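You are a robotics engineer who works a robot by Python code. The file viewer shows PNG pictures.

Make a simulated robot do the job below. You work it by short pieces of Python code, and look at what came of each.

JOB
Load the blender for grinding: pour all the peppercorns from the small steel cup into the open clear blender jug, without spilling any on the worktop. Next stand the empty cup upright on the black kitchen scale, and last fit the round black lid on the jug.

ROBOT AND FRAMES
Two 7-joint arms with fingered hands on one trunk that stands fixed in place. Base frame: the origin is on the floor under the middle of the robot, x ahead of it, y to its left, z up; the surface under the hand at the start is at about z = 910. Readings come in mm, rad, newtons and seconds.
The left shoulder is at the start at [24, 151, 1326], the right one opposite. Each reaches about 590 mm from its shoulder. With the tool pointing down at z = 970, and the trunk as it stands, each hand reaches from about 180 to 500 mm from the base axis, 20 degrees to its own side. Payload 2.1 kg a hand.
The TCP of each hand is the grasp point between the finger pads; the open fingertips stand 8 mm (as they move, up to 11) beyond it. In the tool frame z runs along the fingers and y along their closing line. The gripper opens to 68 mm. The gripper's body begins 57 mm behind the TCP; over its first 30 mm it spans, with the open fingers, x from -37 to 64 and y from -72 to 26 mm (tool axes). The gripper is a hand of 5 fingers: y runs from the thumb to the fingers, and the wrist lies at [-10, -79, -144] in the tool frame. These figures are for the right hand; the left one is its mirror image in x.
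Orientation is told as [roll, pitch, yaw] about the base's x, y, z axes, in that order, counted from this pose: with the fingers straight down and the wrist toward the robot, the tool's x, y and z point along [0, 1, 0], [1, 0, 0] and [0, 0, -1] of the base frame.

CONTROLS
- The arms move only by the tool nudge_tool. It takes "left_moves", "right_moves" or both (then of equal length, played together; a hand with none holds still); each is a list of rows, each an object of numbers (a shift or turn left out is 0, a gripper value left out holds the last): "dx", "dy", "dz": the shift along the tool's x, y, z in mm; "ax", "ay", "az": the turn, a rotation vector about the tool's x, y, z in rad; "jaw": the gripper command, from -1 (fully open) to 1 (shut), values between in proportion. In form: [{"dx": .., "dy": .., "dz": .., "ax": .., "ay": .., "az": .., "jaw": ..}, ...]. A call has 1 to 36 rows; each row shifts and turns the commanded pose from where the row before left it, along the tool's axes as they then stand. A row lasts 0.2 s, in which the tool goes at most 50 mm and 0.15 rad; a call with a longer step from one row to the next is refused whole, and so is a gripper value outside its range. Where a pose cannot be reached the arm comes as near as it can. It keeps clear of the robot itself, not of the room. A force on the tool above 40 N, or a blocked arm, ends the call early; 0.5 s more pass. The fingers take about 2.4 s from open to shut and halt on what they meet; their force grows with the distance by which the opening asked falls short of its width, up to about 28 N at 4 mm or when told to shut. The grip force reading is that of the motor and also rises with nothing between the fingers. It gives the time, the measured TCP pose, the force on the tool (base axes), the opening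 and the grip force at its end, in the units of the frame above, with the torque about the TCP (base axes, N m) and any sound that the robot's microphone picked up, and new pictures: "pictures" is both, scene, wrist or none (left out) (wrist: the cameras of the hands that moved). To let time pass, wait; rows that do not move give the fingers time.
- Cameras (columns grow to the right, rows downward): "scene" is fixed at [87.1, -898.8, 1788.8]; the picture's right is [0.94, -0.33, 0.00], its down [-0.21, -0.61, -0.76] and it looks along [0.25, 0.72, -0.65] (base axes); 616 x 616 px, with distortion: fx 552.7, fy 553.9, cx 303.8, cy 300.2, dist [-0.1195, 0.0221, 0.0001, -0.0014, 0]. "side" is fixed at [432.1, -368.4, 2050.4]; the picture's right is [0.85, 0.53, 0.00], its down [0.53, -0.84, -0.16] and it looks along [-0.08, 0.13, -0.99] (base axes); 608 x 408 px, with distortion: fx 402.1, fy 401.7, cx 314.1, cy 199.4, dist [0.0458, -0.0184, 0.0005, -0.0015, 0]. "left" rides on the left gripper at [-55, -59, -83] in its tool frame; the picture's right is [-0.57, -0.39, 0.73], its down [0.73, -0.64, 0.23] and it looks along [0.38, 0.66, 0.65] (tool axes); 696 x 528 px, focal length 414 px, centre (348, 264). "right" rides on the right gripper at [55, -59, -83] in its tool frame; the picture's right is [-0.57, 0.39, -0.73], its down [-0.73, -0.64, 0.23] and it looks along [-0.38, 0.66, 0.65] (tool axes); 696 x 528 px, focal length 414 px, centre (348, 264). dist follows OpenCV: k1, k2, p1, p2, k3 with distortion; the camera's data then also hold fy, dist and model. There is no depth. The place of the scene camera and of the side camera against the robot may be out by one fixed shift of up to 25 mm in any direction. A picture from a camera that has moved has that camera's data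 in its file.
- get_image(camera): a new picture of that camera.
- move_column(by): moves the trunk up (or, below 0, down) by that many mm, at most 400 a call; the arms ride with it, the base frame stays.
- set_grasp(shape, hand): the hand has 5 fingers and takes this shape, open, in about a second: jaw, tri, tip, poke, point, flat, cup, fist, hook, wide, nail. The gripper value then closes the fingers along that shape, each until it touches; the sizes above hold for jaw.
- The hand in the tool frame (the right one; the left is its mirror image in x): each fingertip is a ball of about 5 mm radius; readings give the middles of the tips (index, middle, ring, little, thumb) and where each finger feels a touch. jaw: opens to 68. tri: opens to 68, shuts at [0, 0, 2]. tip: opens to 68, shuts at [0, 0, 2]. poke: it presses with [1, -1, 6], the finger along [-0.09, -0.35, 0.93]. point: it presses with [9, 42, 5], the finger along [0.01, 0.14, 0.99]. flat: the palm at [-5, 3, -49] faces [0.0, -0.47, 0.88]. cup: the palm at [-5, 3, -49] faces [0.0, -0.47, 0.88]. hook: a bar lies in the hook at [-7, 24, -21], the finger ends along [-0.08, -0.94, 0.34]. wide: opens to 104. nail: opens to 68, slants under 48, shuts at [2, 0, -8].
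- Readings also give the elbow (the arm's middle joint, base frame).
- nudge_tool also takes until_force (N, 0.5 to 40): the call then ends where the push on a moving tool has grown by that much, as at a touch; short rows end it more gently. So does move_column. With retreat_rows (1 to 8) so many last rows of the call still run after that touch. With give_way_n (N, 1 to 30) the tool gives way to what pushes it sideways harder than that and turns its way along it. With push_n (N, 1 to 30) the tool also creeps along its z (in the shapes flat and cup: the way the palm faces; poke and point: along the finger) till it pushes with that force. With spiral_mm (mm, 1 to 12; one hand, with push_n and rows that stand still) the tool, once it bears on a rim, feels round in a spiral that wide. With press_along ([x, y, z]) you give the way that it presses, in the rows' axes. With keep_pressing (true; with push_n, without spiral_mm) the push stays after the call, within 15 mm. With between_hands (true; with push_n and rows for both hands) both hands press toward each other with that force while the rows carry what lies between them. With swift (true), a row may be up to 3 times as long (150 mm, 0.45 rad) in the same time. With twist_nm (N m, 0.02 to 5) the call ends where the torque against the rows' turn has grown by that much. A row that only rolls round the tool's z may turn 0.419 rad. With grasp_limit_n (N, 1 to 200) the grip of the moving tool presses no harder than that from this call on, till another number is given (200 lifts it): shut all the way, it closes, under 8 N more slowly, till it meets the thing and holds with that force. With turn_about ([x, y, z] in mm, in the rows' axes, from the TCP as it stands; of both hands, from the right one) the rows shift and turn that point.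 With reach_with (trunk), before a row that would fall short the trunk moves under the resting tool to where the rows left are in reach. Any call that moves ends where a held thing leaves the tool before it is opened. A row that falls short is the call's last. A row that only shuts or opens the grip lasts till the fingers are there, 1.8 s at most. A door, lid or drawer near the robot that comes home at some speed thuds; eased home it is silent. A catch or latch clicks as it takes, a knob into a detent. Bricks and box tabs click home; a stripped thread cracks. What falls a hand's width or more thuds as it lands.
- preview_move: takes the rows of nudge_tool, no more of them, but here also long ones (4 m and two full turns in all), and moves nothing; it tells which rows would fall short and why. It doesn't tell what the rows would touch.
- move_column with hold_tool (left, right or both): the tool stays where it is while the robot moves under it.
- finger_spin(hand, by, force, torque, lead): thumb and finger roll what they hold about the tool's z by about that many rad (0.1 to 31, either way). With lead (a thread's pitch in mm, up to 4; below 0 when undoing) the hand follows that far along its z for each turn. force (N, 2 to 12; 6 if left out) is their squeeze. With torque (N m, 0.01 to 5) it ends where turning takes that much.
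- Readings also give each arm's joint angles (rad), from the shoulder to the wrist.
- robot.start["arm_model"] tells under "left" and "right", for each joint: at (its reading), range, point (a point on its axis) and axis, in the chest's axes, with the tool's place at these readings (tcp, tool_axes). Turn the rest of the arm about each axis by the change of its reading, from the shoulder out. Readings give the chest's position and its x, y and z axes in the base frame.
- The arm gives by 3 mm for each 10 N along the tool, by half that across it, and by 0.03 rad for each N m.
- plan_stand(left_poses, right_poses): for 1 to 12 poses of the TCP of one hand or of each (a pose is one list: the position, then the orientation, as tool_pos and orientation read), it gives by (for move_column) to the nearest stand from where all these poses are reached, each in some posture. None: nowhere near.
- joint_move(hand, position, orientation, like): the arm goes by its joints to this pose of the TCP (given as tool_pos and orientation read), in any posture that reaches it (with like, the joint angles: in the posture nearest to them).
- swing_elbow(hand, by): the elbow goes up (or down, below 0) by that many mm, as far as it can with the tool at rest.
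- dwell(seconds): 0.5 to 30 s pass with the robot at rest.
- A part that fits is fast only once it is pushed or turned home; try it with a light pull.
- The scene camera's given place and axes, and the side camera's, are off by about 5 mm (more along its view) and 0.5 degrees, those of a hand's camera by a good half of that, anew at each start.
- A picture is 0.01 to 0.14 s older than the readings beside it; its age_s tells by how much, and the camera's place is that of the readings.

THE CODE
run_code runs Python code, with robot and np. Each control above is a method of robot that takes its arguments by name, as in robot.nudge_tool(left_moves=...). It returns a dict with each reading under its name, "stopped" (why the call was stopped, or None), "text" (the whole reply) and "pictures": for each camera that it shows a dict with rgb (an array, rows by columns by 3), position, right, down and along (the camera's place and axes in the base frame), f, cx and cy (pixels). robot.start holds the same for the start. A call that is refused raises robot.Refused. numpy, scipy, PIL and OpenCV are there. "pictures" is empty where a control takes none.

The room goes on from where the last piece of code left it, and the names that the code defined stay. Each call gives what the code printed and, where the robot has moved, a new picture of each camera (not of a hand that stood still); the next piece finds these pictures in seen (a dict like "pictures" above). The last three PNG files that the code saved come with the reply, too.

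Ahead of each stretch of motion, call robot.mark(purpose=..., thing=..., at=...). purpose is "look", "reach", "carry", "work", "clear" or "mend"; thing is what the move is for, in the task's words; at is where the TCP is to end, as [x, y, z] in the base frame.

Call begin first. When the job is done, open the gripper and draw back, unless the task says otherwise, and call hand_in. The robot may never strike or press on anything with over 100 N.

Request:
begin()

```text
The code runs in /workdir/runs/start0.
time_s: 0.0
left_tool_pos: [337.2, -23.9, 1482.8]
left_orientation: [0.002, 0.002, 0.0]
left_ft_force: [-0.5, -0.4, -1.3]
left_wrist_torque: [-0.04, -0.01, 0.01]
left_opening: 67.6
left_grip_force: 0.1
left_shape: jaw
left_fingertips: [[-3.9, 37.4, 1.5], [6.5, 39.1, 2.6], [18.1, 38.9, 0.1], [27.9, 36.8, -11.5], [-0.3, -39.2, 0.9]]
left_joint angles: [2.414, -0.08, -1.3, 0.695, -1.653, 1.869, -2.354]
left_elbow: [167.1, 110.4, 1493.5]
right_tool_pos: [247.7, -334.0, 1407.6]
right_orientation: [0.0, 0.003, 0.002]
right_ft_force: [0.3, -0.1, 0.1]
right_wrist_torque: [-0.01, -0.01, -0.04]
right_opening: 67.7
right_grip_force: 0.1
right_shape: jaw
right_fingertips: [[3.9, 38.0, 1.7], [-7.3, 39.0, 3.8], [-18.1, 38.9, -0.8], [-28.0, 37.5, -11.6], [0.2, -39.5, 1.0]]
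right_joint angles: [0.213, 1.831, 0.656, 1.621, 1.815, -1.744, 0.209]
right_elbow: [29.0, -359.9, 1397.6]
trunk travel left (down, up): [-565.0, 338.0]
chest position: [8.0, -3.5, 1326.8]
chest axes: [[0.9998, 0.0002, -0.0221], [-0.0002, 1.0, 0.0023], [0.0221, -0.0023, 0.9998]]
at 0 s; pictures: scene, right, left, side
```

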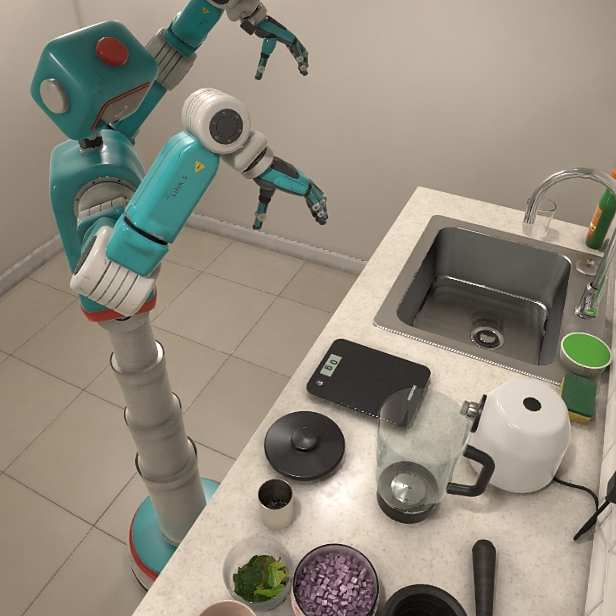

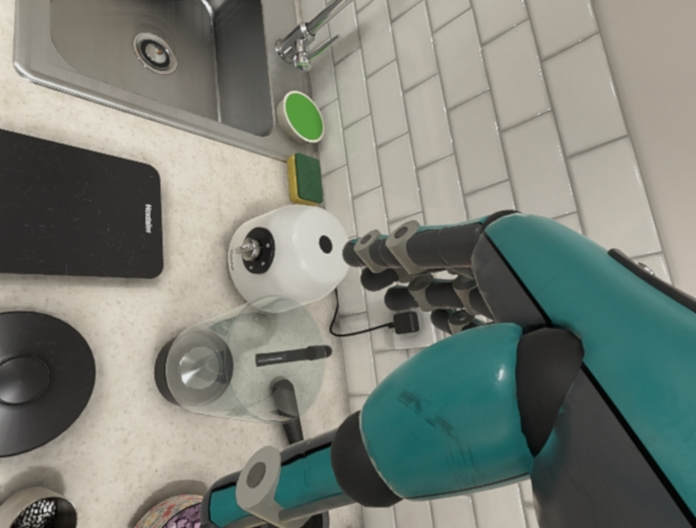

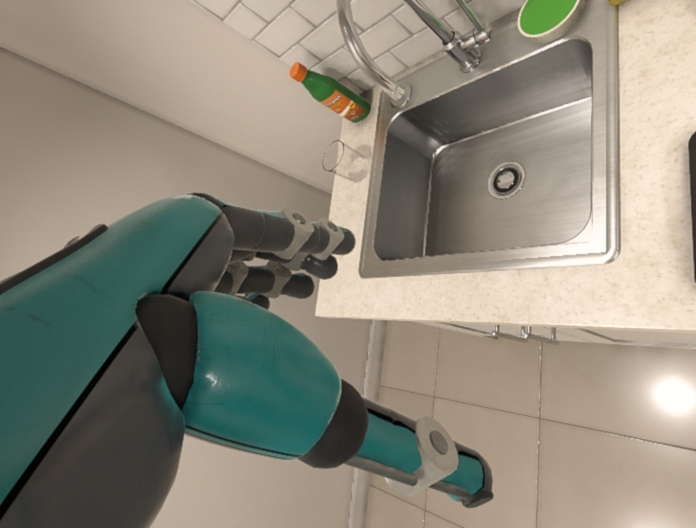

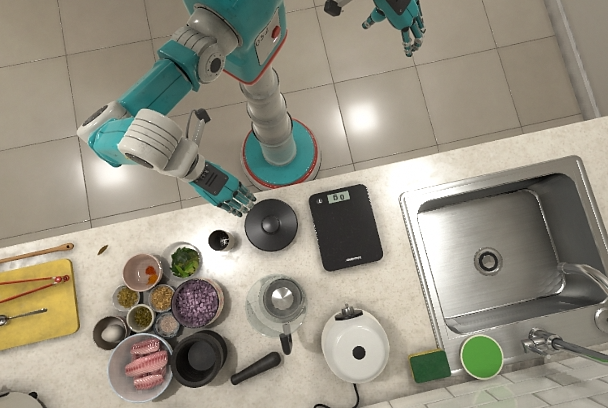

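```python
import numpy as np, cv2, json
from PIL import Image
S=robot.start
print(S.keys())
for k,v in S['pictures'].items():
    print(k,{a:(b if a!='rgb' else b.shape) for a,b in v.items()})
print(S['arm_model'])
def zoom(pic,box,sc,name):
    im=Image.fromarray(pic['rgb']).crop(box)
    im=im.resize((int(im.width*sc),int(im.height*sc)),Image.LANCZOS); im.save(name)
P=S['pictures']
zoom(P['scene'],(230,320,530,600),4,'a.png')
zoom(P['side'],(170,170,410,400),5,'b.png')
zoom(P['right'],(0,240,360,528),3,'c.png')
```

```text
dict_keys(['stopped', 'text', 'time_s', 'left_tool_pos', 'left_orientation', 'left_ft_force', 'left_wrist_torque', 'left_opening', 'left_grip_force', 'left_shape', 'left_fingertips', 'left_joint angles', 'left_elbow', 'right_tool_pos', 'right_orientation', 'right_ft_force', 'right_wrist_torque', 'right_opening', 'right_grip_force', 'right_shape', 'right_fingertips', 'right_joint angles', 'right_elbow', 'trunk travel left (down, up)', 'chest position', 'chest axes', 'pictures', 'arm_model'])
scene {'position': array([  87.1, -898.8, 1788.8]), 'right': array([ 0.9447, -0.3278,  0.    ]), 'down': array([-0.2131, -0.6142, -0.7599]), 'along': array([ 0.2491,  0.7179, -0.6501]), 'f': 552.7, 'cx': 303.8, 'cy': 300.2, 'fy': 553.9, 'dist': array([-1.195e-01,  2.210e-02,  1.000e-04, -1.400e-03,  0.000e+00]), 'model': 'radial', 'age_s': 0.041, 'rgb': (616, 616, 3)}
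right {'position': array([ 187.3, -278.4, 1490.3]), 'right': array([ 0.387 , -0.5669,  0.7271]), 'down': array([-0.6407, -0.7325, -0.2301]), 'along': array([ 0.663 , -0.3768, -0.6468]), 'f': 414.3, 'cx': 348.0, 'cy': 264.0, 'age_s': 0.044, 'rgb': (528, 696, 3)}
left {'position': array([ 279.6,  -80.2, 1566.2]), 'right': array([-0.3867, -0.5661, -0.7281]), 'down': array([-0.6416,  0.7322, -0.2285]), 'along': array([ 0.6624,  0.3788, -0.6463]), 'f': 414.3, 'cx': 348.0, 'cy': 264.0, 'age_s': 0.032, 'rgb': (528, 696, 3)}
side {'position': array([ 432.1, -368.4, 2050.4]), 'right': array([0.8457, 0.5336, 0.    ]), 'down': array([ 0.5269, -0.8351, -0.158 ]), 'along': array([-0.0843,  0.1337, -0.9874]), 'f': 402.1, 'cx': 314.1, 'cy': 199.4, 'fy': 401.7, 'dist': array([ 0.0458, -0.0184,  0.0005, -0.0015,  0.    ]), 'model': 'radial', 'age_s': 0.045, 'rgb': (408, 608, 3)}
{'left': {'at': [2.41414, -0.08029, -1.30027, 0.69516, -1.6537, 1.8689, -2.35358], 'range': [[-1.15192, 2.96706], [-0.40143, 2.56563], [-2.56563, 2.56563], [0.03491, 2.51327], [-2.86234, 2.86234], [-2.00713, 2.00713], [-3.00197, 3.00197]], 'point': [[16.3, 94.8, 0.0], [16.3, 153.9, -0.2], [59.6, 148.8, 48.7], [154.2, 112.5, 166.0], [192.2, 86.3, 217.7], [239.7, -6.3, 307.0], [273.8, -6.4, 263.9]], 'axis': [[-0.0001, -1.0, 0.0023], [-0.7487, 0.0016, 0.6629], [-0.6607, 0.0785, -0.7465], [0.7073, -0.2679, -0.6542], [-0.3465, 0.6753, -0.6511], [0.5555, 0.707, 0.4376], [-0.6208, 0.0025, 0.784]], 'slides': [False, False, False, False, False, False, False], 'tcp': [322.3, -16.6, 165.1], 'tool_axes': [[-0.0004, 1.0, -0.0035], [0.9997, 0.0004, 0.024], [0.024, -0.0035, -0.9997]]}, 'right': {'at': [0.21345, 1.83085, 0.65694, 1.62159, 1.81532, -1.74376, 0.20892], 'range': [[-1.15192, 2.96706], [-0.40143, 2.56563], [-2.56563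, 2.56563], [0.03491, 2.51327], [-2.86234, 2.86234], [-2.00713, 2.00713], [-3.00197, 3.00197]], 'point': [[16.3, -88.6, 0.4], [16.3, -147.8, 0.5], [12.6, -211.0, 17.1], [20.6, -354.7, 74.8], [61.9, -365.5, 129.4], [150.8, -337.1, 229.8], [185.0, -337.3, 186.6]], 'axis': [[-0.0001, -1.0, 0.0023], [-0.9767, -0.0005, -0.2146], [-0.0552, -0.9658, 0.2533], [-0.7606, 0.2051, 0.6159], [0.6488, 0.2075, 0.7321], [0.1626, -0.9777, 0.1331], [0.6207, -0.0035, -0.7841]], 'slides': [False, False, False, False, False, False, False], 'tcp': [233.5, -327.8, 87.8], 'tool_axes': [[0.0, 1.0, -0.0045], [0.9997, 0.0001, 0.0238], [0.0238, -0.0045, -0.9997]]}}
at 0 s; pictures: a.png, b.png, c.png
```

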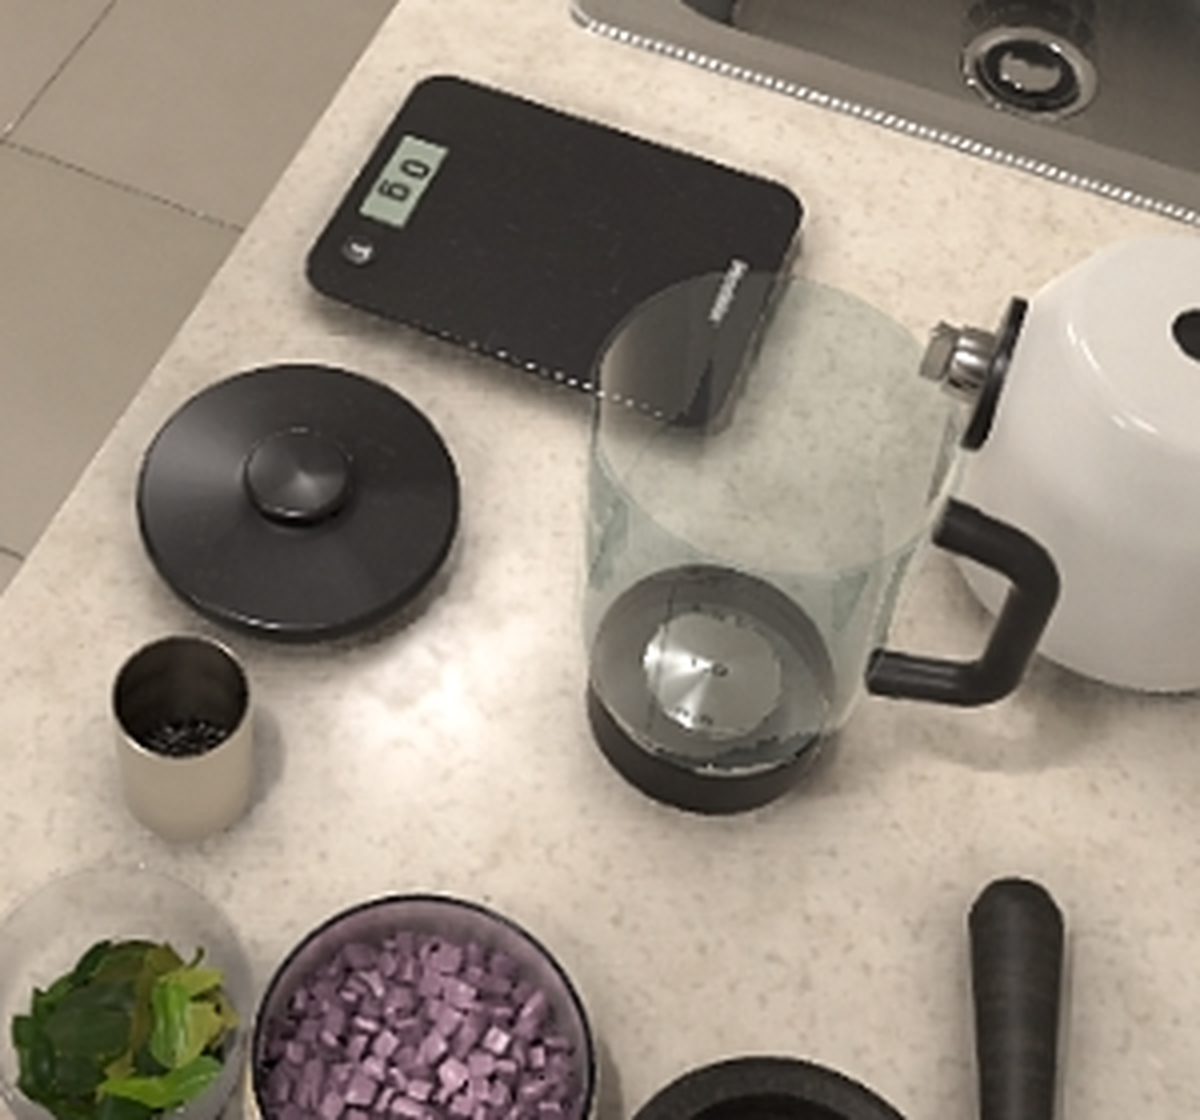

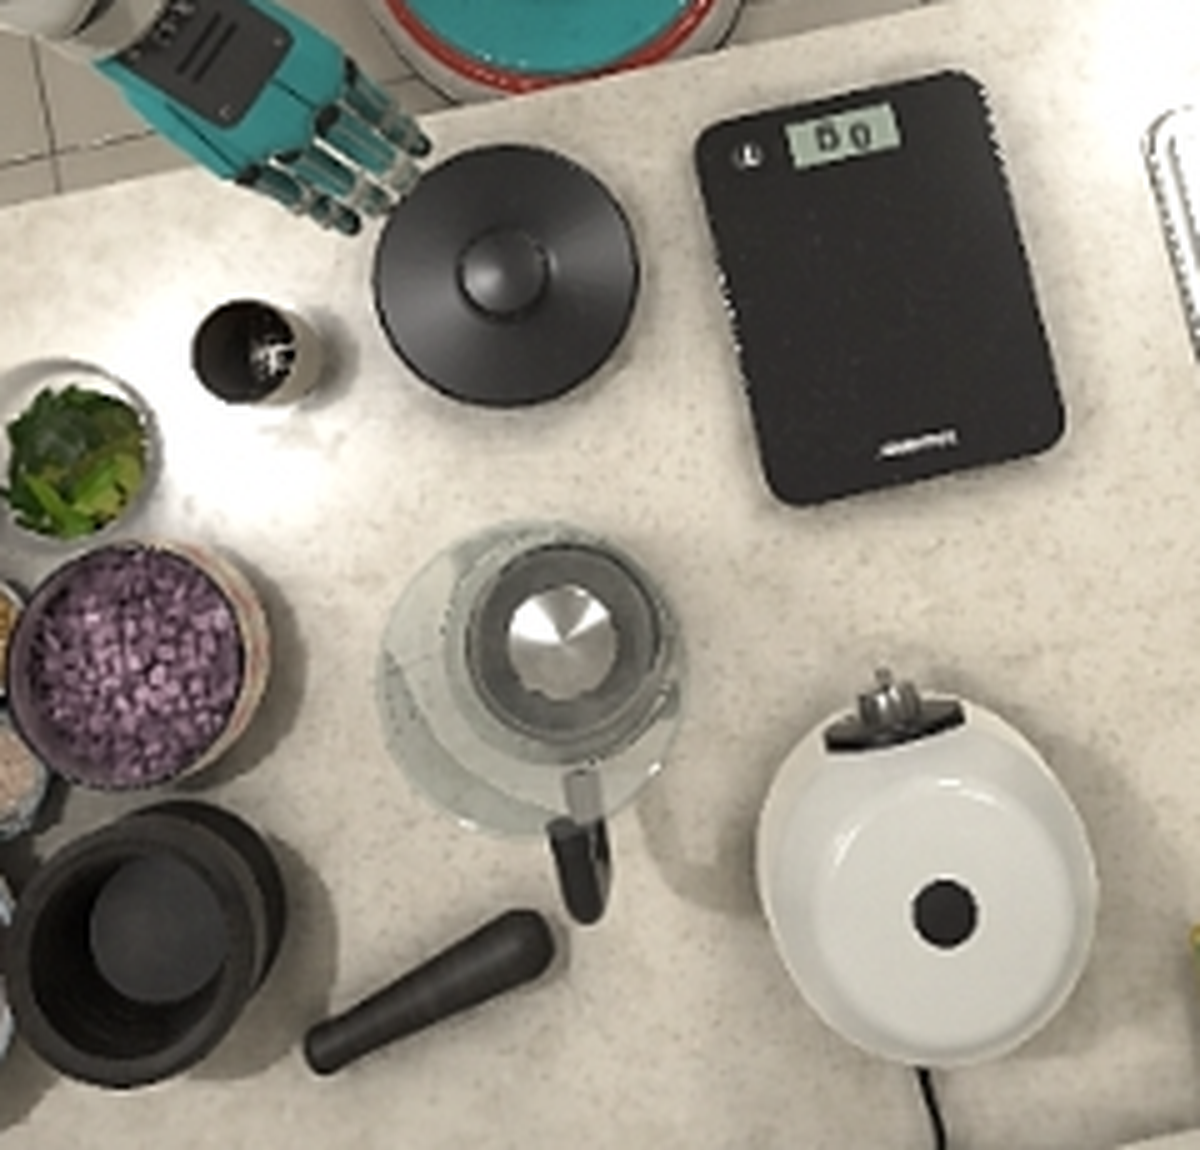

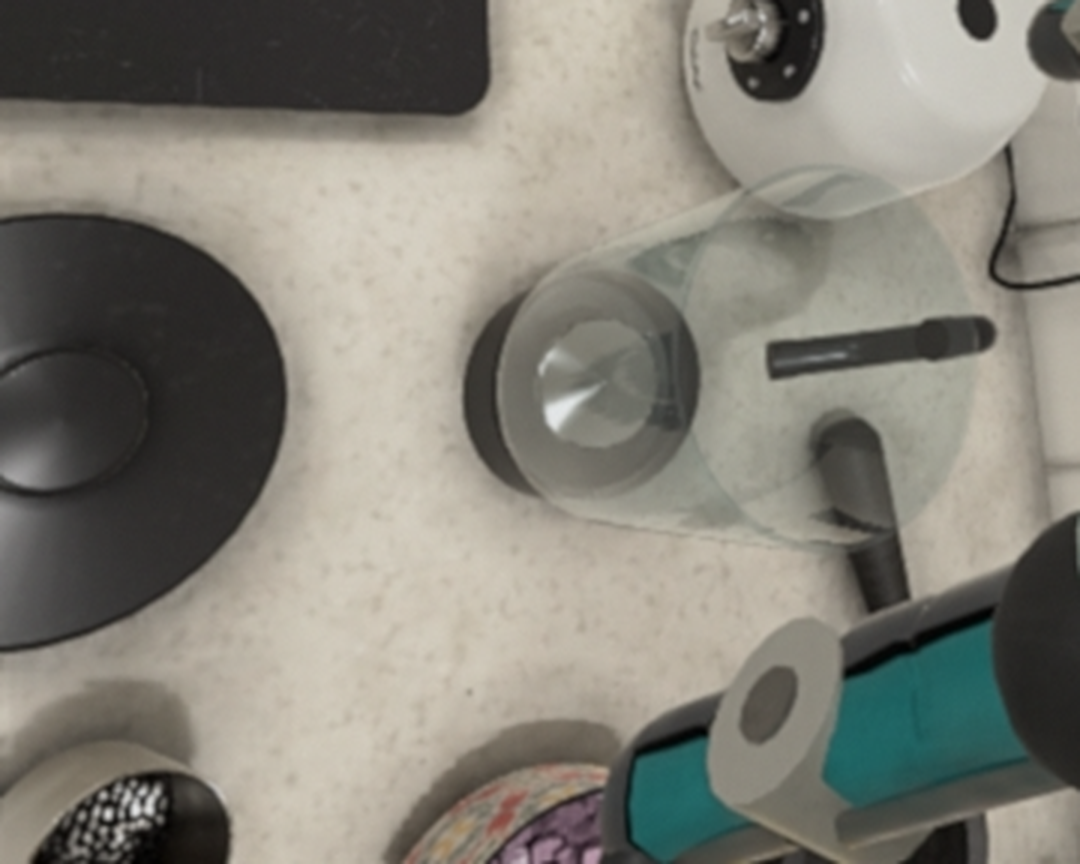

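```python
from scipy.spatial.transform import Rotation as Rot
from scipy.optimize import least_squares
np.set_printoptions(precision=3,suppress=True,linewidth=160)
def camR(c):
    M=np.array([c['right'],c['down'],c['along']],float)
    u,s,vt=np.linalg.svd(M); return u@vt
def Kd(c):
    return np.array([[c['f'],0,c['cx']],[0,c.get('fy',c['f']),c['cy']],[0,0,1.]]), np.array(c.get('dist',np.zeros(5)),float)
def proj(c,X):
    X=np.atleast_2d(np.array(X,float)); q=(X-np.array(c['position']))@camR(c).T
    K,d=Kd(c)
    p,_=cv2.projectPoints(q.reshape(-1,1,3),np.zeros(3),np.zeros(3),K,d); return p.reshape(-1,2)
def ray(c,uv):
    K,d=Kd(c); n=cv2.undistortPoints(np.array(uv,float).reshape(-1,1,2),K,d).reshape(-1,2)
    v=np.c_[n,np.ones(len(n))]@camR(c); return v/np.linalg.norm(v,axis=1)[:,None]
def onz(c,uv,z):
    v=ray(c,uv); p=np.array(c['position']); return p+v*((z-p[2])/v[:,2])[:,None]
def tri(obs):
    A=np.zeros((3,3));b=np.zeros(3)
    for c,uv in obs:
        v=ray(c,uv)[0];M=np.eye(3)-np.outer(v,v);A+=M;b+=M@np.array(c['position'])
    X=np.linalg.solve(A,b)
    return X,[np.round(proj(c,X)[0]-uv,1) for c,uv in obs]
def zoomg(pic,box,sc,name,step=10,curves=(),gamma=1.0):
    a=pic['rgb']
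    if gamma!=1: a=(255*(a/255.)**gamma).astype(np.uint8)
    im=Image.fromarray(a).crop(box)
    im=np.array(im.resize((int(im.width*sc),int(im.height*sc)),Image.BICUBIC))
    f=lambda u,v:((u+.5-box[0])*sc-.5,(v+.5-box[1])*sc-.5)
    if step:
        for u in range(-(-box[0]//step)*step,box[2],step):
            x=int(round(f(u,0)[0])); cv2.line(im,(x,0),(x,10),(255,0,0),1); cv2.putText(im,str(u),(x-12,22),0,.4,(255,0,0),1)
            for v in range(-(-box[1]//step)*step,box[3],step):
                y=int(round(f(0,v)[1])); cv2.circle(im,(x,y),1,(255,0,0),-1)
        for v in range(-(-box[1]//step)*step,box[3],step):
            y=int(round(f(0,v)[1])); cv2.line(im,(0,y),(10,y),(255,0,0),1); cv2.putText(im,str(v),(12,y+4),0,.4,(255,0,0),1)
    for pts,col in curves:
        for u,v in pts:
            x,y=f(u,v)
            if abs(x)<1e4 and abs(y)<1e4: cv2.circle(im,(int(round(x)),int(round(y))),1 if len(pts)>12 else 3,col,-1)
    if name: Image.fromarray(im).save(name)
    return im
def circ(c,r,n=72):
    t=np.linspace(0,2*np.pi,n,endpoint=False); return np.array(c,float)+np.c_[r*np.cos(t),r*np.sin(t),0*t]
def avg(cam,n=8):
    ps=[]
    for i in range(n):
        r=robot.get_image(camera=cam); ps.append(r['pictures'][cam])
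    p=dict(ps[-1]); p['rgb']=np.mean([q['rgb'] for q in ps],axis=0).round().astype(np.uint8); return p
P0={k:avg(k) for k in ['scene','side','right','left']}
print(robot.get_image(camera='side')['text'])
zoomg(P0['scene'],(360,160,616,440),4.5,'a.png',20)
zoomg(P0['side'],(380,140,608,400),4.5,'b.png',20)
zoomg(P0['right'],(0,0,360,320),3.5,'c.png',20)
```

```text
taken
at 0 s; pictures: a.png, b.png, c.png
```

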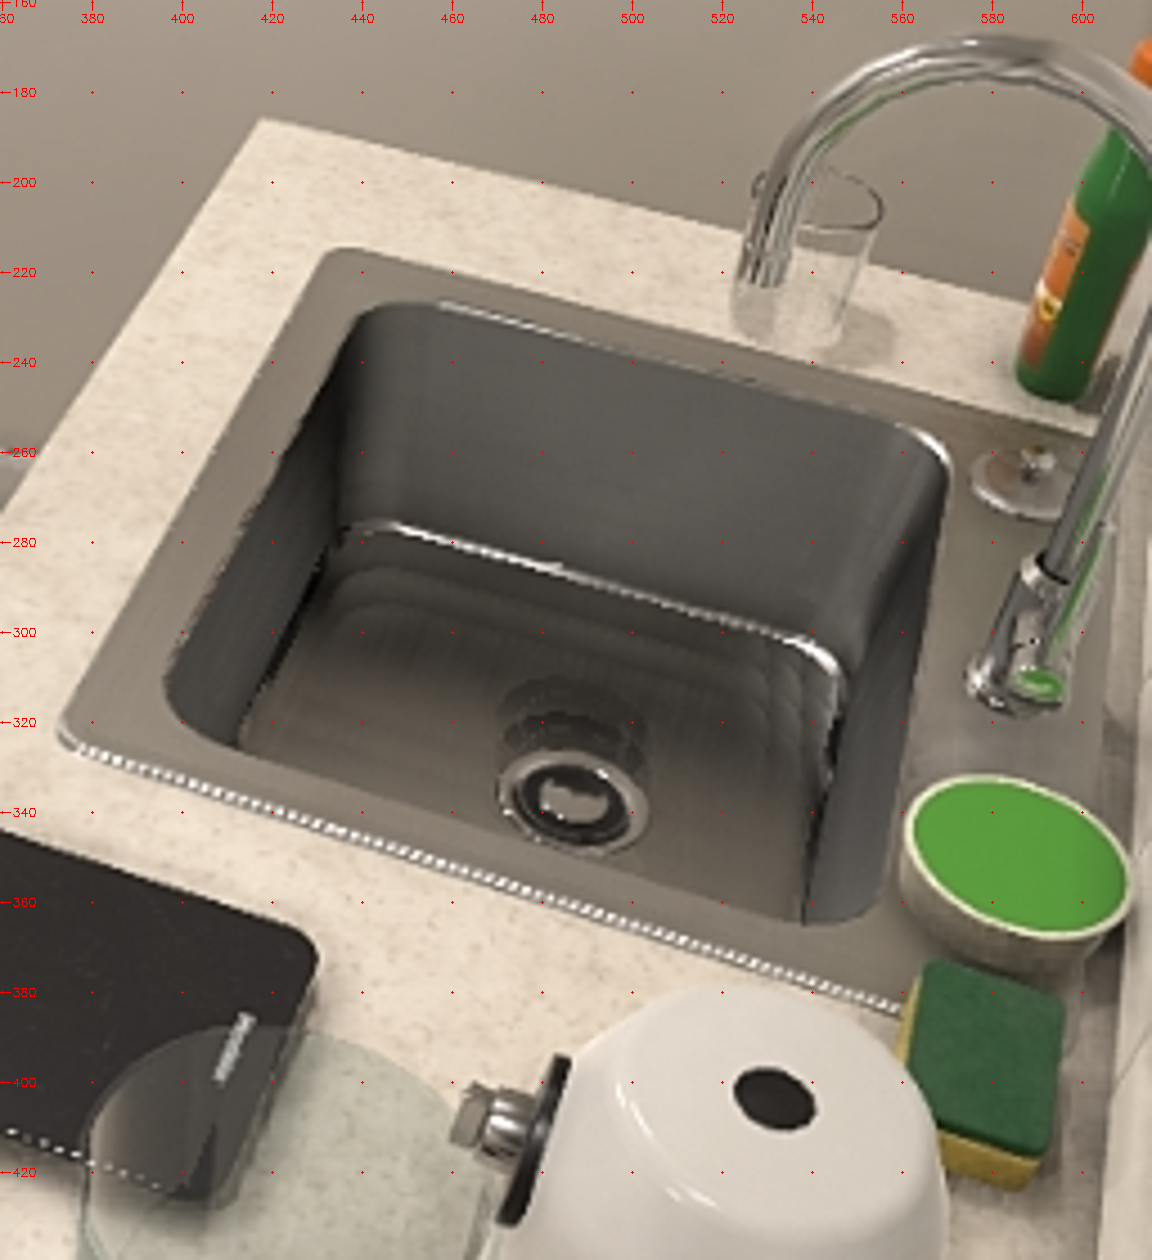

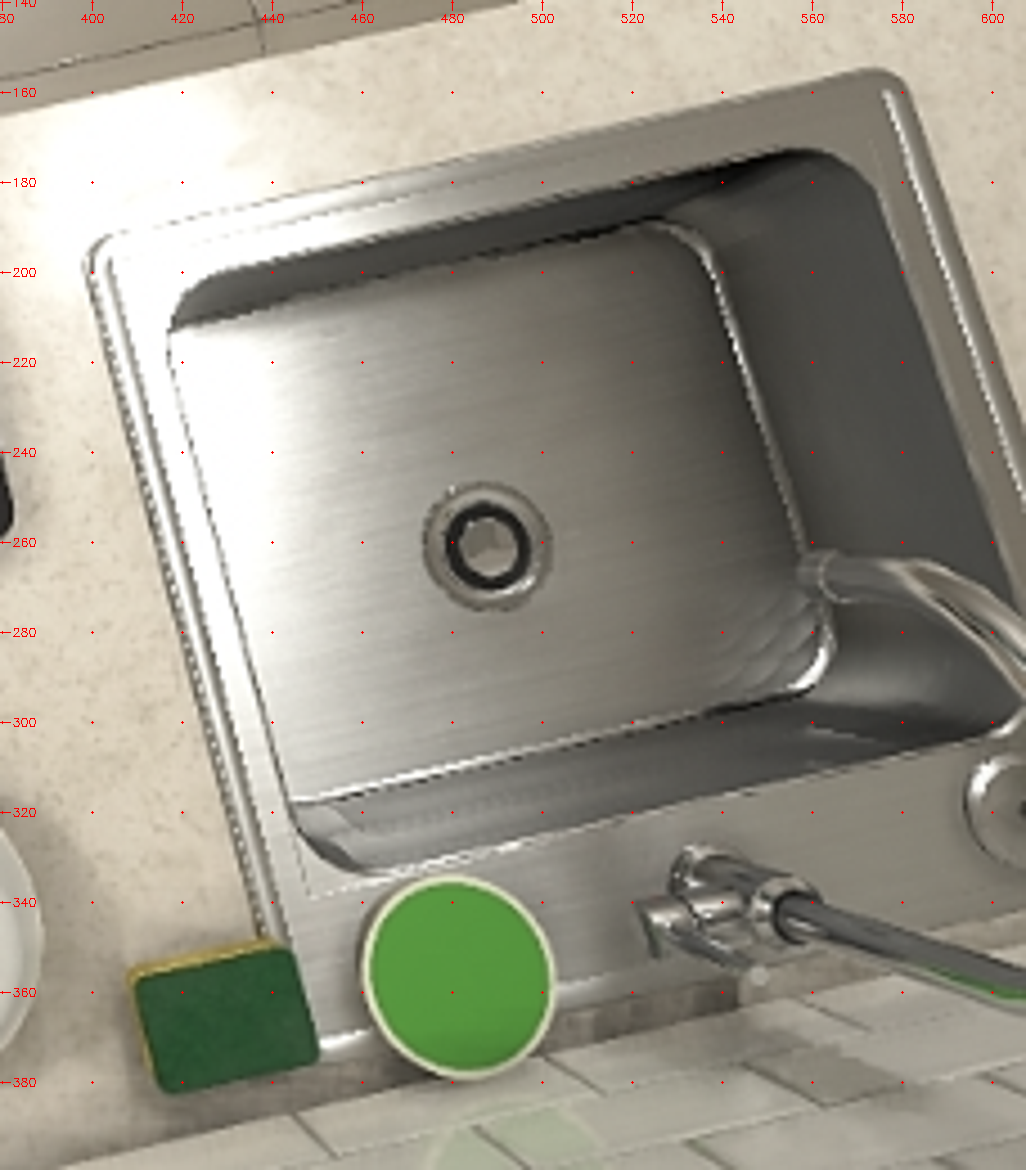

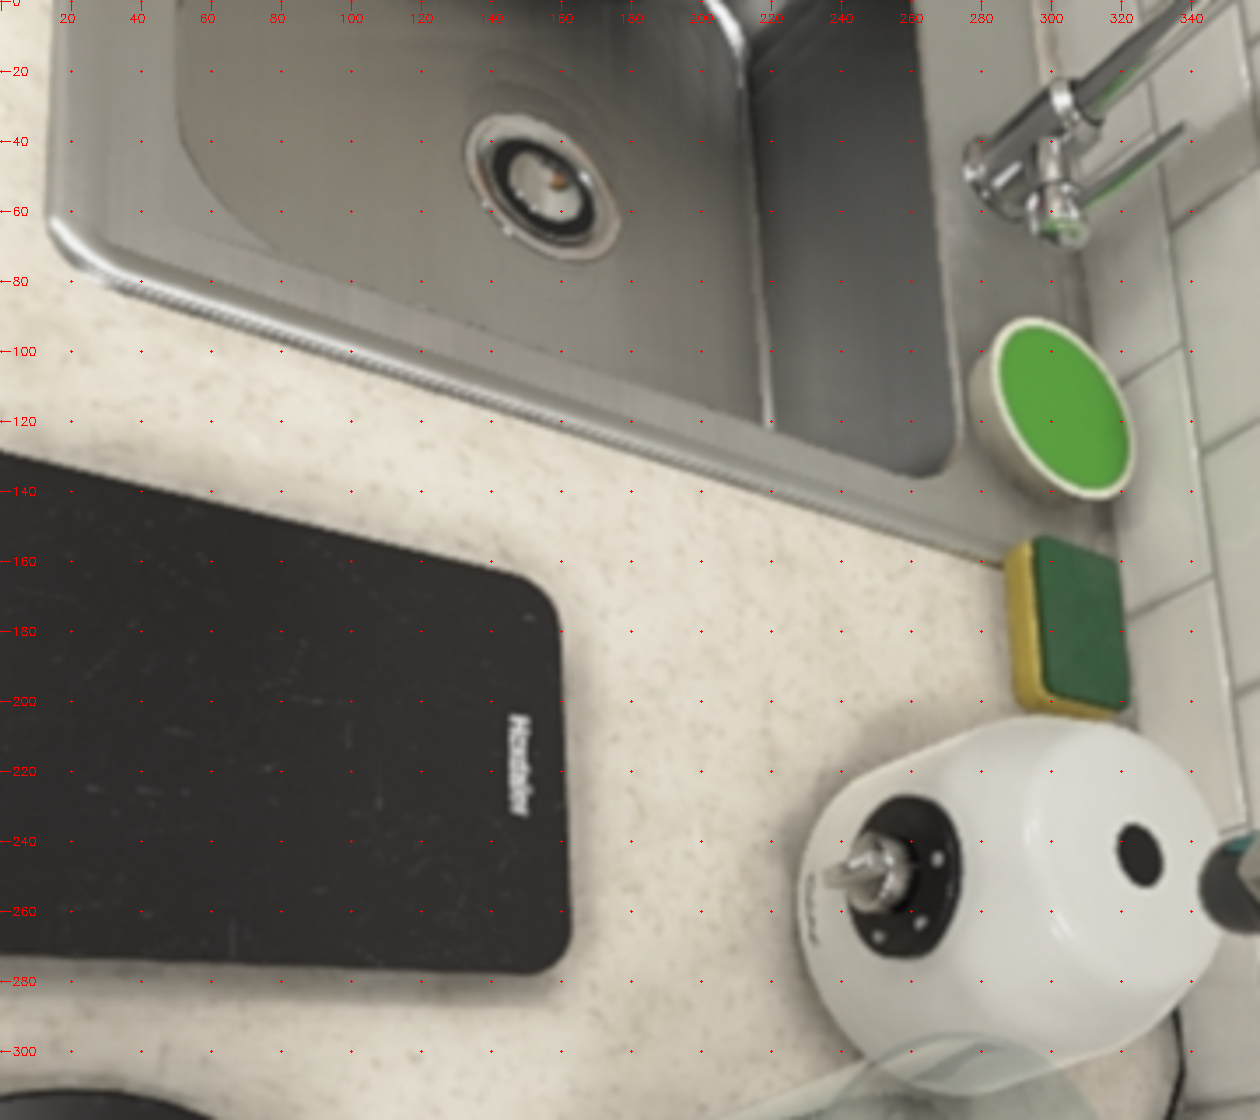

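```python
R0=np.array([[0,1,0],[1,0,0],[0,0,-1.]]).T
def oriR(o): return Rot.from_euler('xyz',o).as_matrix()@R0
def Rori(R): return Rot.from_matrix(R@R0.T).as_euler('xyz')
def tips(r,h): return np.array(r[h+'_tool_pos'])+np.array(r[h+'_fingertips'])@oriR(r[h+'_orientation']).T
T=np.r_[tips(S,'right'),tips(S,'left')]
zoomg(P0['scene'],(220,10,360,250),5,'a.png',20,[(proj(P0['scene'],T),(255,255,0))])
zoomg(P0['side'],(180,0,440,230),5,'b.png',20,[(proj(P0['side'],T),(255,255,0))])
zoomg(P0['left'],(300,0,696,340),3,'c.png',20)
print(proj(P0['scene'],T),proj(P0['side'],T))
```

```text
[[304.691 221.552]
 [308.348 227.324]
 [311.203 228.709]
 [312.971 225.684]
 [246.75  233.642]
 [295.262  80.588]
 [294.262  79.171]
 [291.965  75.568]
 [288.891  67.1  ]
 [249.784  84.742]] [[250.431 194.899]
 [247.319 201.185]
 [243.072 206.328]
 [237.657 210.162]
 [209.35  171.83 ]
 [401.971  51.001]
 [406.274  46.479]
 [410.438  39.437]
 [414.43   29.205]
 [359.989  23.89 ]]
at 0 s; pictures: a.png, b.png, c.png
```

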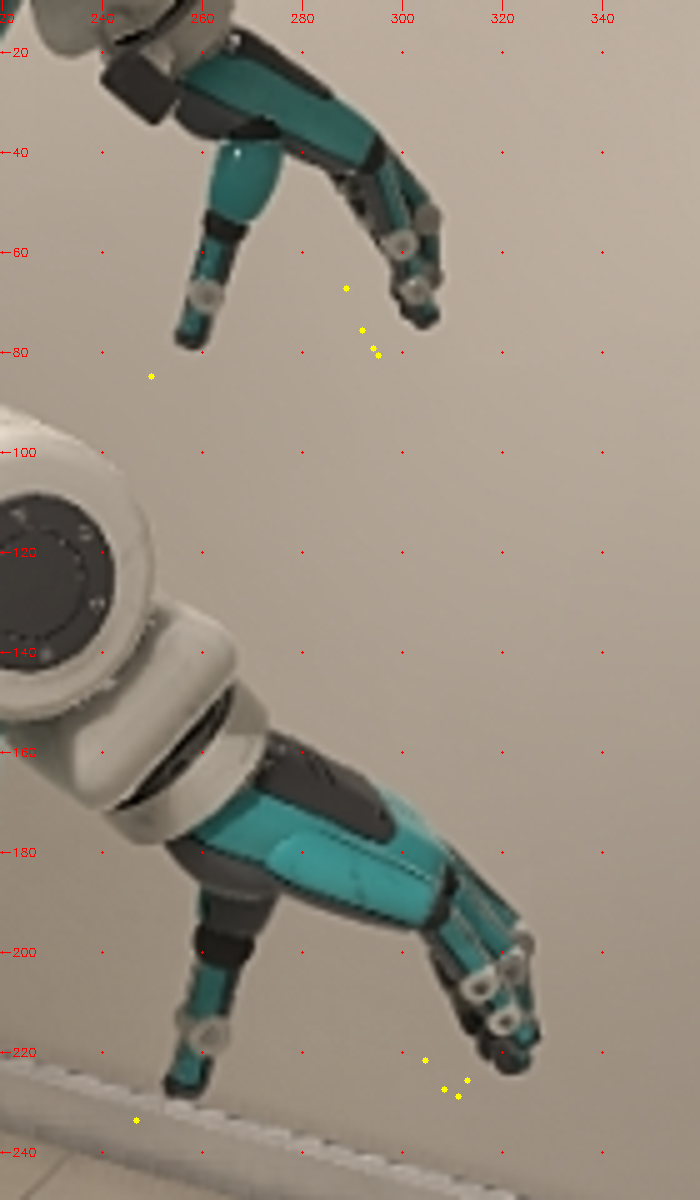

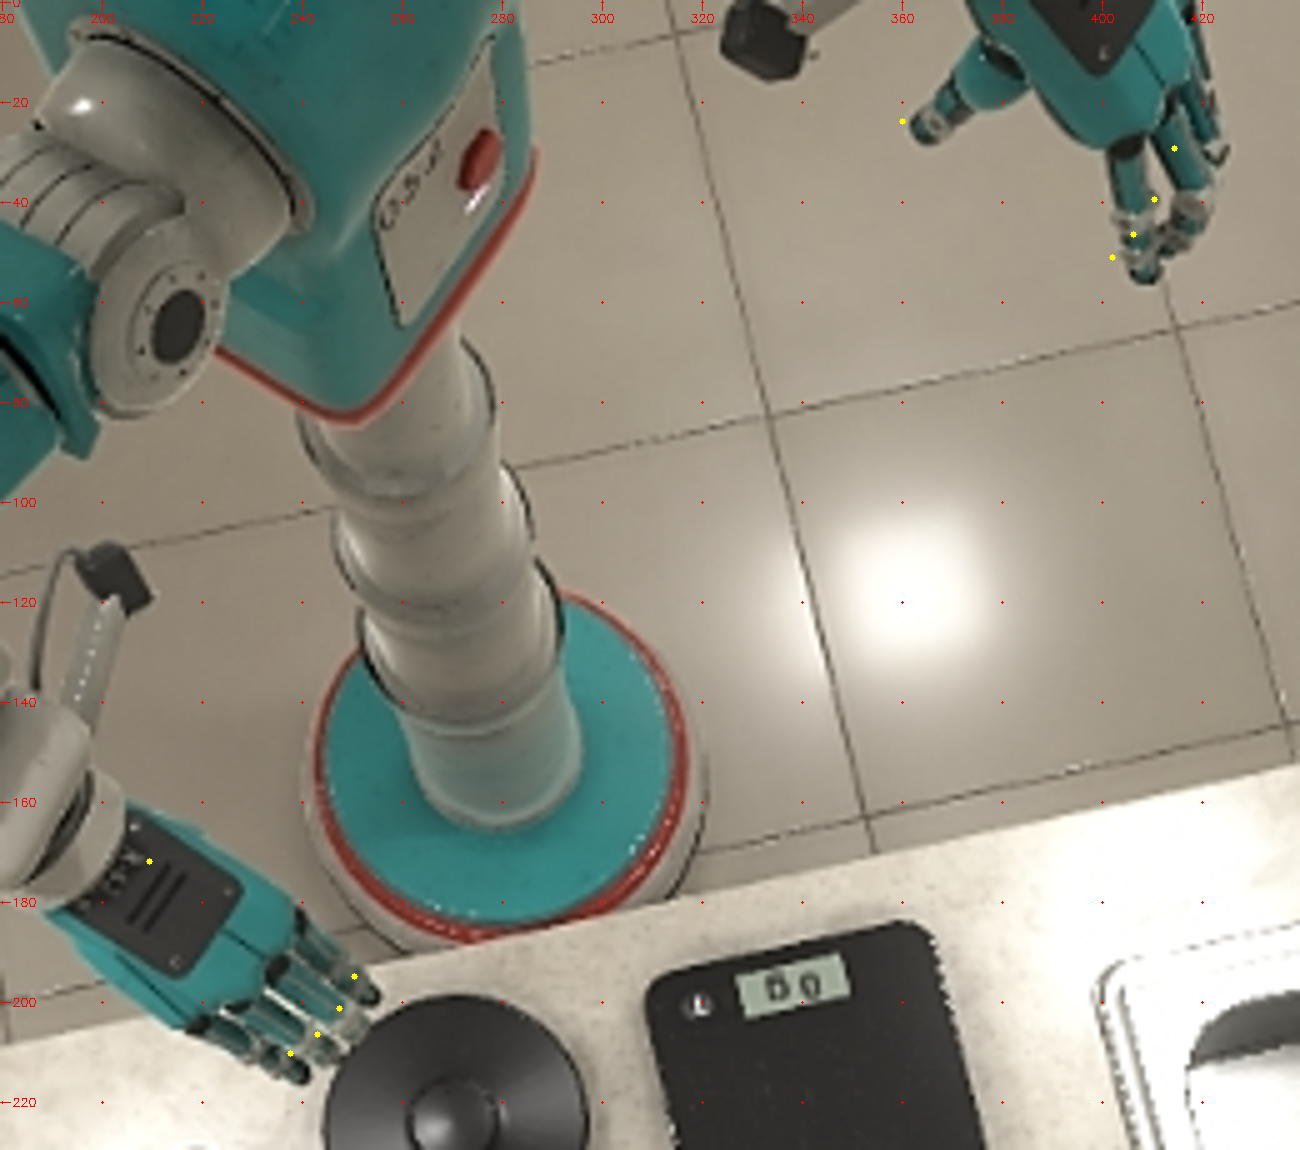

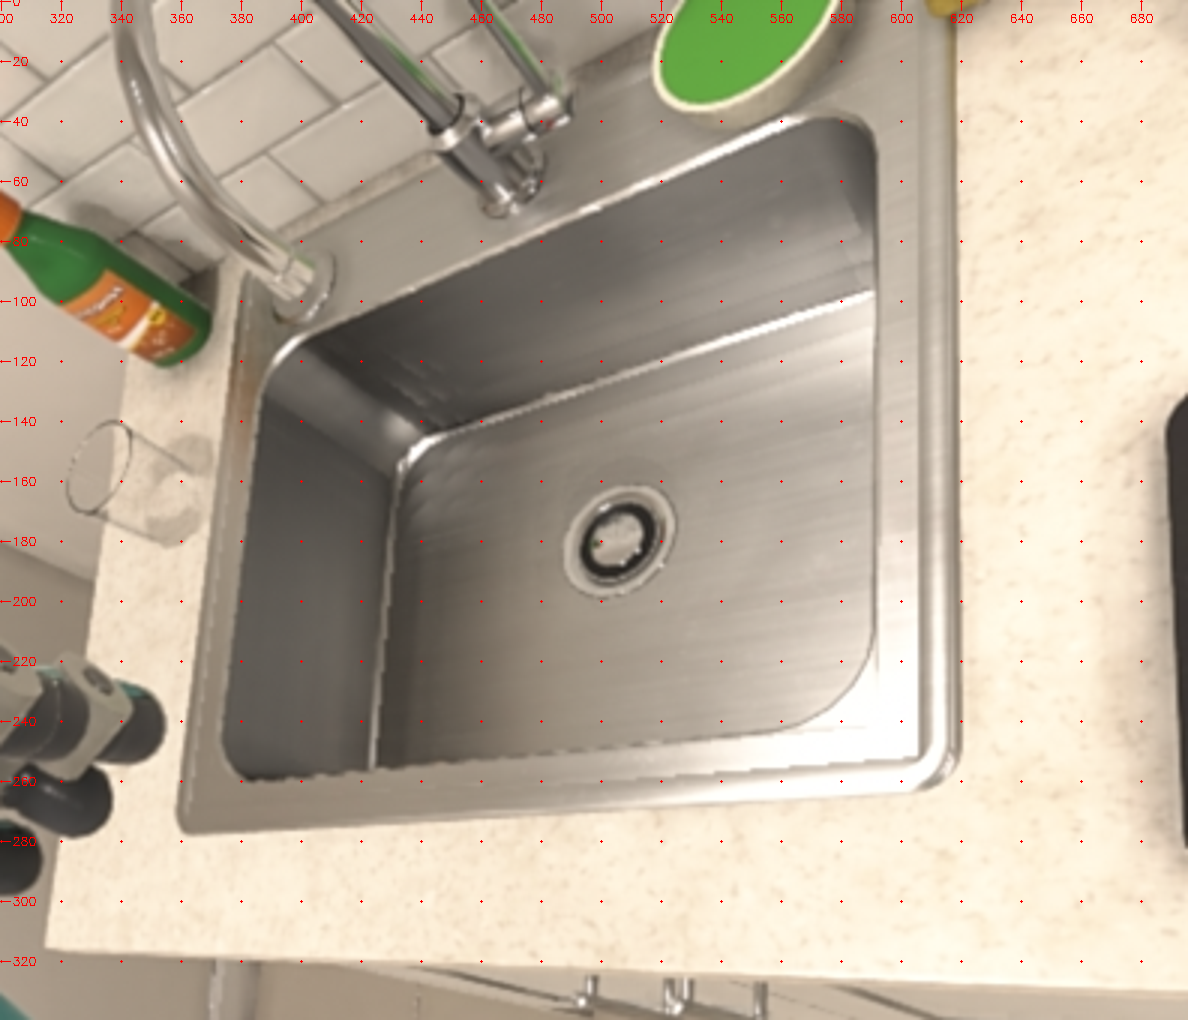

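```python
L={'drain':{'scene':(487.2,338.1),'side':(488.1,260.9),'right':(154.8,53.6),'left':(506,180)},
'green':{'scene':(585.8,349.6),'side':(481.8,356.3),'right':(303.9,115.9)},
'dot':{'scene':(531.8,403.8),'side':(358.6,352.2),'right':(325.4,243.9)},
'sponge':{'scene':(578.3,394.0),'side':(429.8,366.3),'right':(308.7,177.4)},
'logo':{'scene':(411.6,392.3),'side':(353.4,258.2),'right':(147.9,218.2)},
'corner':{'scene':(417.6,185.8),'left':(314.7,315.7)},
'cone':{'scene':(408.1,487.1),'side':(283,297.6),'right':(202,366.3)}}
F=[('scene',T[4],(257,225.6)),('scene',T[9],(257.8,76.6)),('scene',T[5],(303.6,72)),('scene',T[3],(323.8,217.6)),
('side',T[0],(253.4,198)),('side',T[5],(408.8,53.2)),('side',T[9],(364.4,25.6)),('side',T[3],(239.2,214))]
names=['scene','side','right','left']
def adj(c,p):
    c=dict(c); M=camR(c)@Rot.from_rotvec(p[3:]).as_matrix().T
    c['position']=np.array(c['position'])+p[:3]; c['right'],c['down'],c['along']=M; return c
def cams(x):
    return {n:adj(P0[n],x[3+6*i:9+6*i]+(np.r_[x[:3],0,0,0] if i<2 else 0)) for i,n in enumerate(names)}
X0=np.array([tri([(P0[n],uv) for n,uv in o.items()])[0] for o in L.values()])
def res(x):
    C=cams(x); r=[x[:3]/15]
    for i in range(4):
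        s=1 if i<2 else .55
        r+= [x[3+6*i:6+6*i]/(4*s), x[6+6*i:9+6*i]/(.006*s)]
    X=x[27:].reshape(-1,3)
    for j,o in enumerate(L.values()):
        for n,uv in o.items(): r.append((proj(C[n],X[j])[0]-uv)/.4)
    for n,p,uv in F: r.append((proj(C[n],p)[0]-uv)/1.0)
    return np.concatenate(r)
sol=least_squares(res,np.r_[np.zeros(27),X0.ravel()],x_scale='jac')
print(sol.cost,sol.x[:3],sol.x[3:27].reshape(4,6),sol.x[27:].reshape(-1,3),sol.fun[27:],sep='\n')
C=cams(sol.x)
zoomg(P0['scene'],(250,400,360,540),9,'a.png',10,gamma=.7)
zoomg(P0['scene'],(365,375,505,535),8,'b.png',10)
zoomg(P0['side'],(200,190,320,350),8,'c.png',10,gamma=.8)
```

```text
12.013703660878567
[ -8.367   6.155 -11.487]
[[-0.992  0.006 -2.919  0.001  0.002  0.003]
 [ 0.396  0.432  2.102 -0.004  0.001  0.006]
 [ 3.977 -0.887  0.029 -0.004 -0.    -0.003]
 [-0.076  0.921  0.142  0.002  0.     0.   ]]
[[ 880.56   -63.345  748.115]
 [ 910.196 -329.938  948.045]
 [ 617.716 -479.05  1063.468]
 [ 812.725 -422.865  945.131]
 [ 505.212 -295.236  933.176]
 [ 926.2    466.394  917.861]
 [ 400.938 -486.056  943.706]]
[ 0.049 -1.094  0.21   0.869 -0.474  0.676  0.029  0.235  0.573 -0.272 -0.137 -0.434 -0.2    0.223 -0.148  0.525 -0.124 -0.373  0.418 -0.458 -0.068  0.129
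  0.598 -0.584  0.373  0.44  -0.794  0.653  0.191 -0.348  0.573 -0.396 -0.169  0.176 -0.158 -0.121  0.141 -0.321 -0.954  1.023 -0.52  -0.32  -0.189 -0.258
  0.192  0.256  0.264  0.815  0.445 -0.458 -0.515  0.593 -0.703 -0.219  0.978 -0.449  0.663  0.185]
at 0 s; pictures: a.png, b.png, c.png
```

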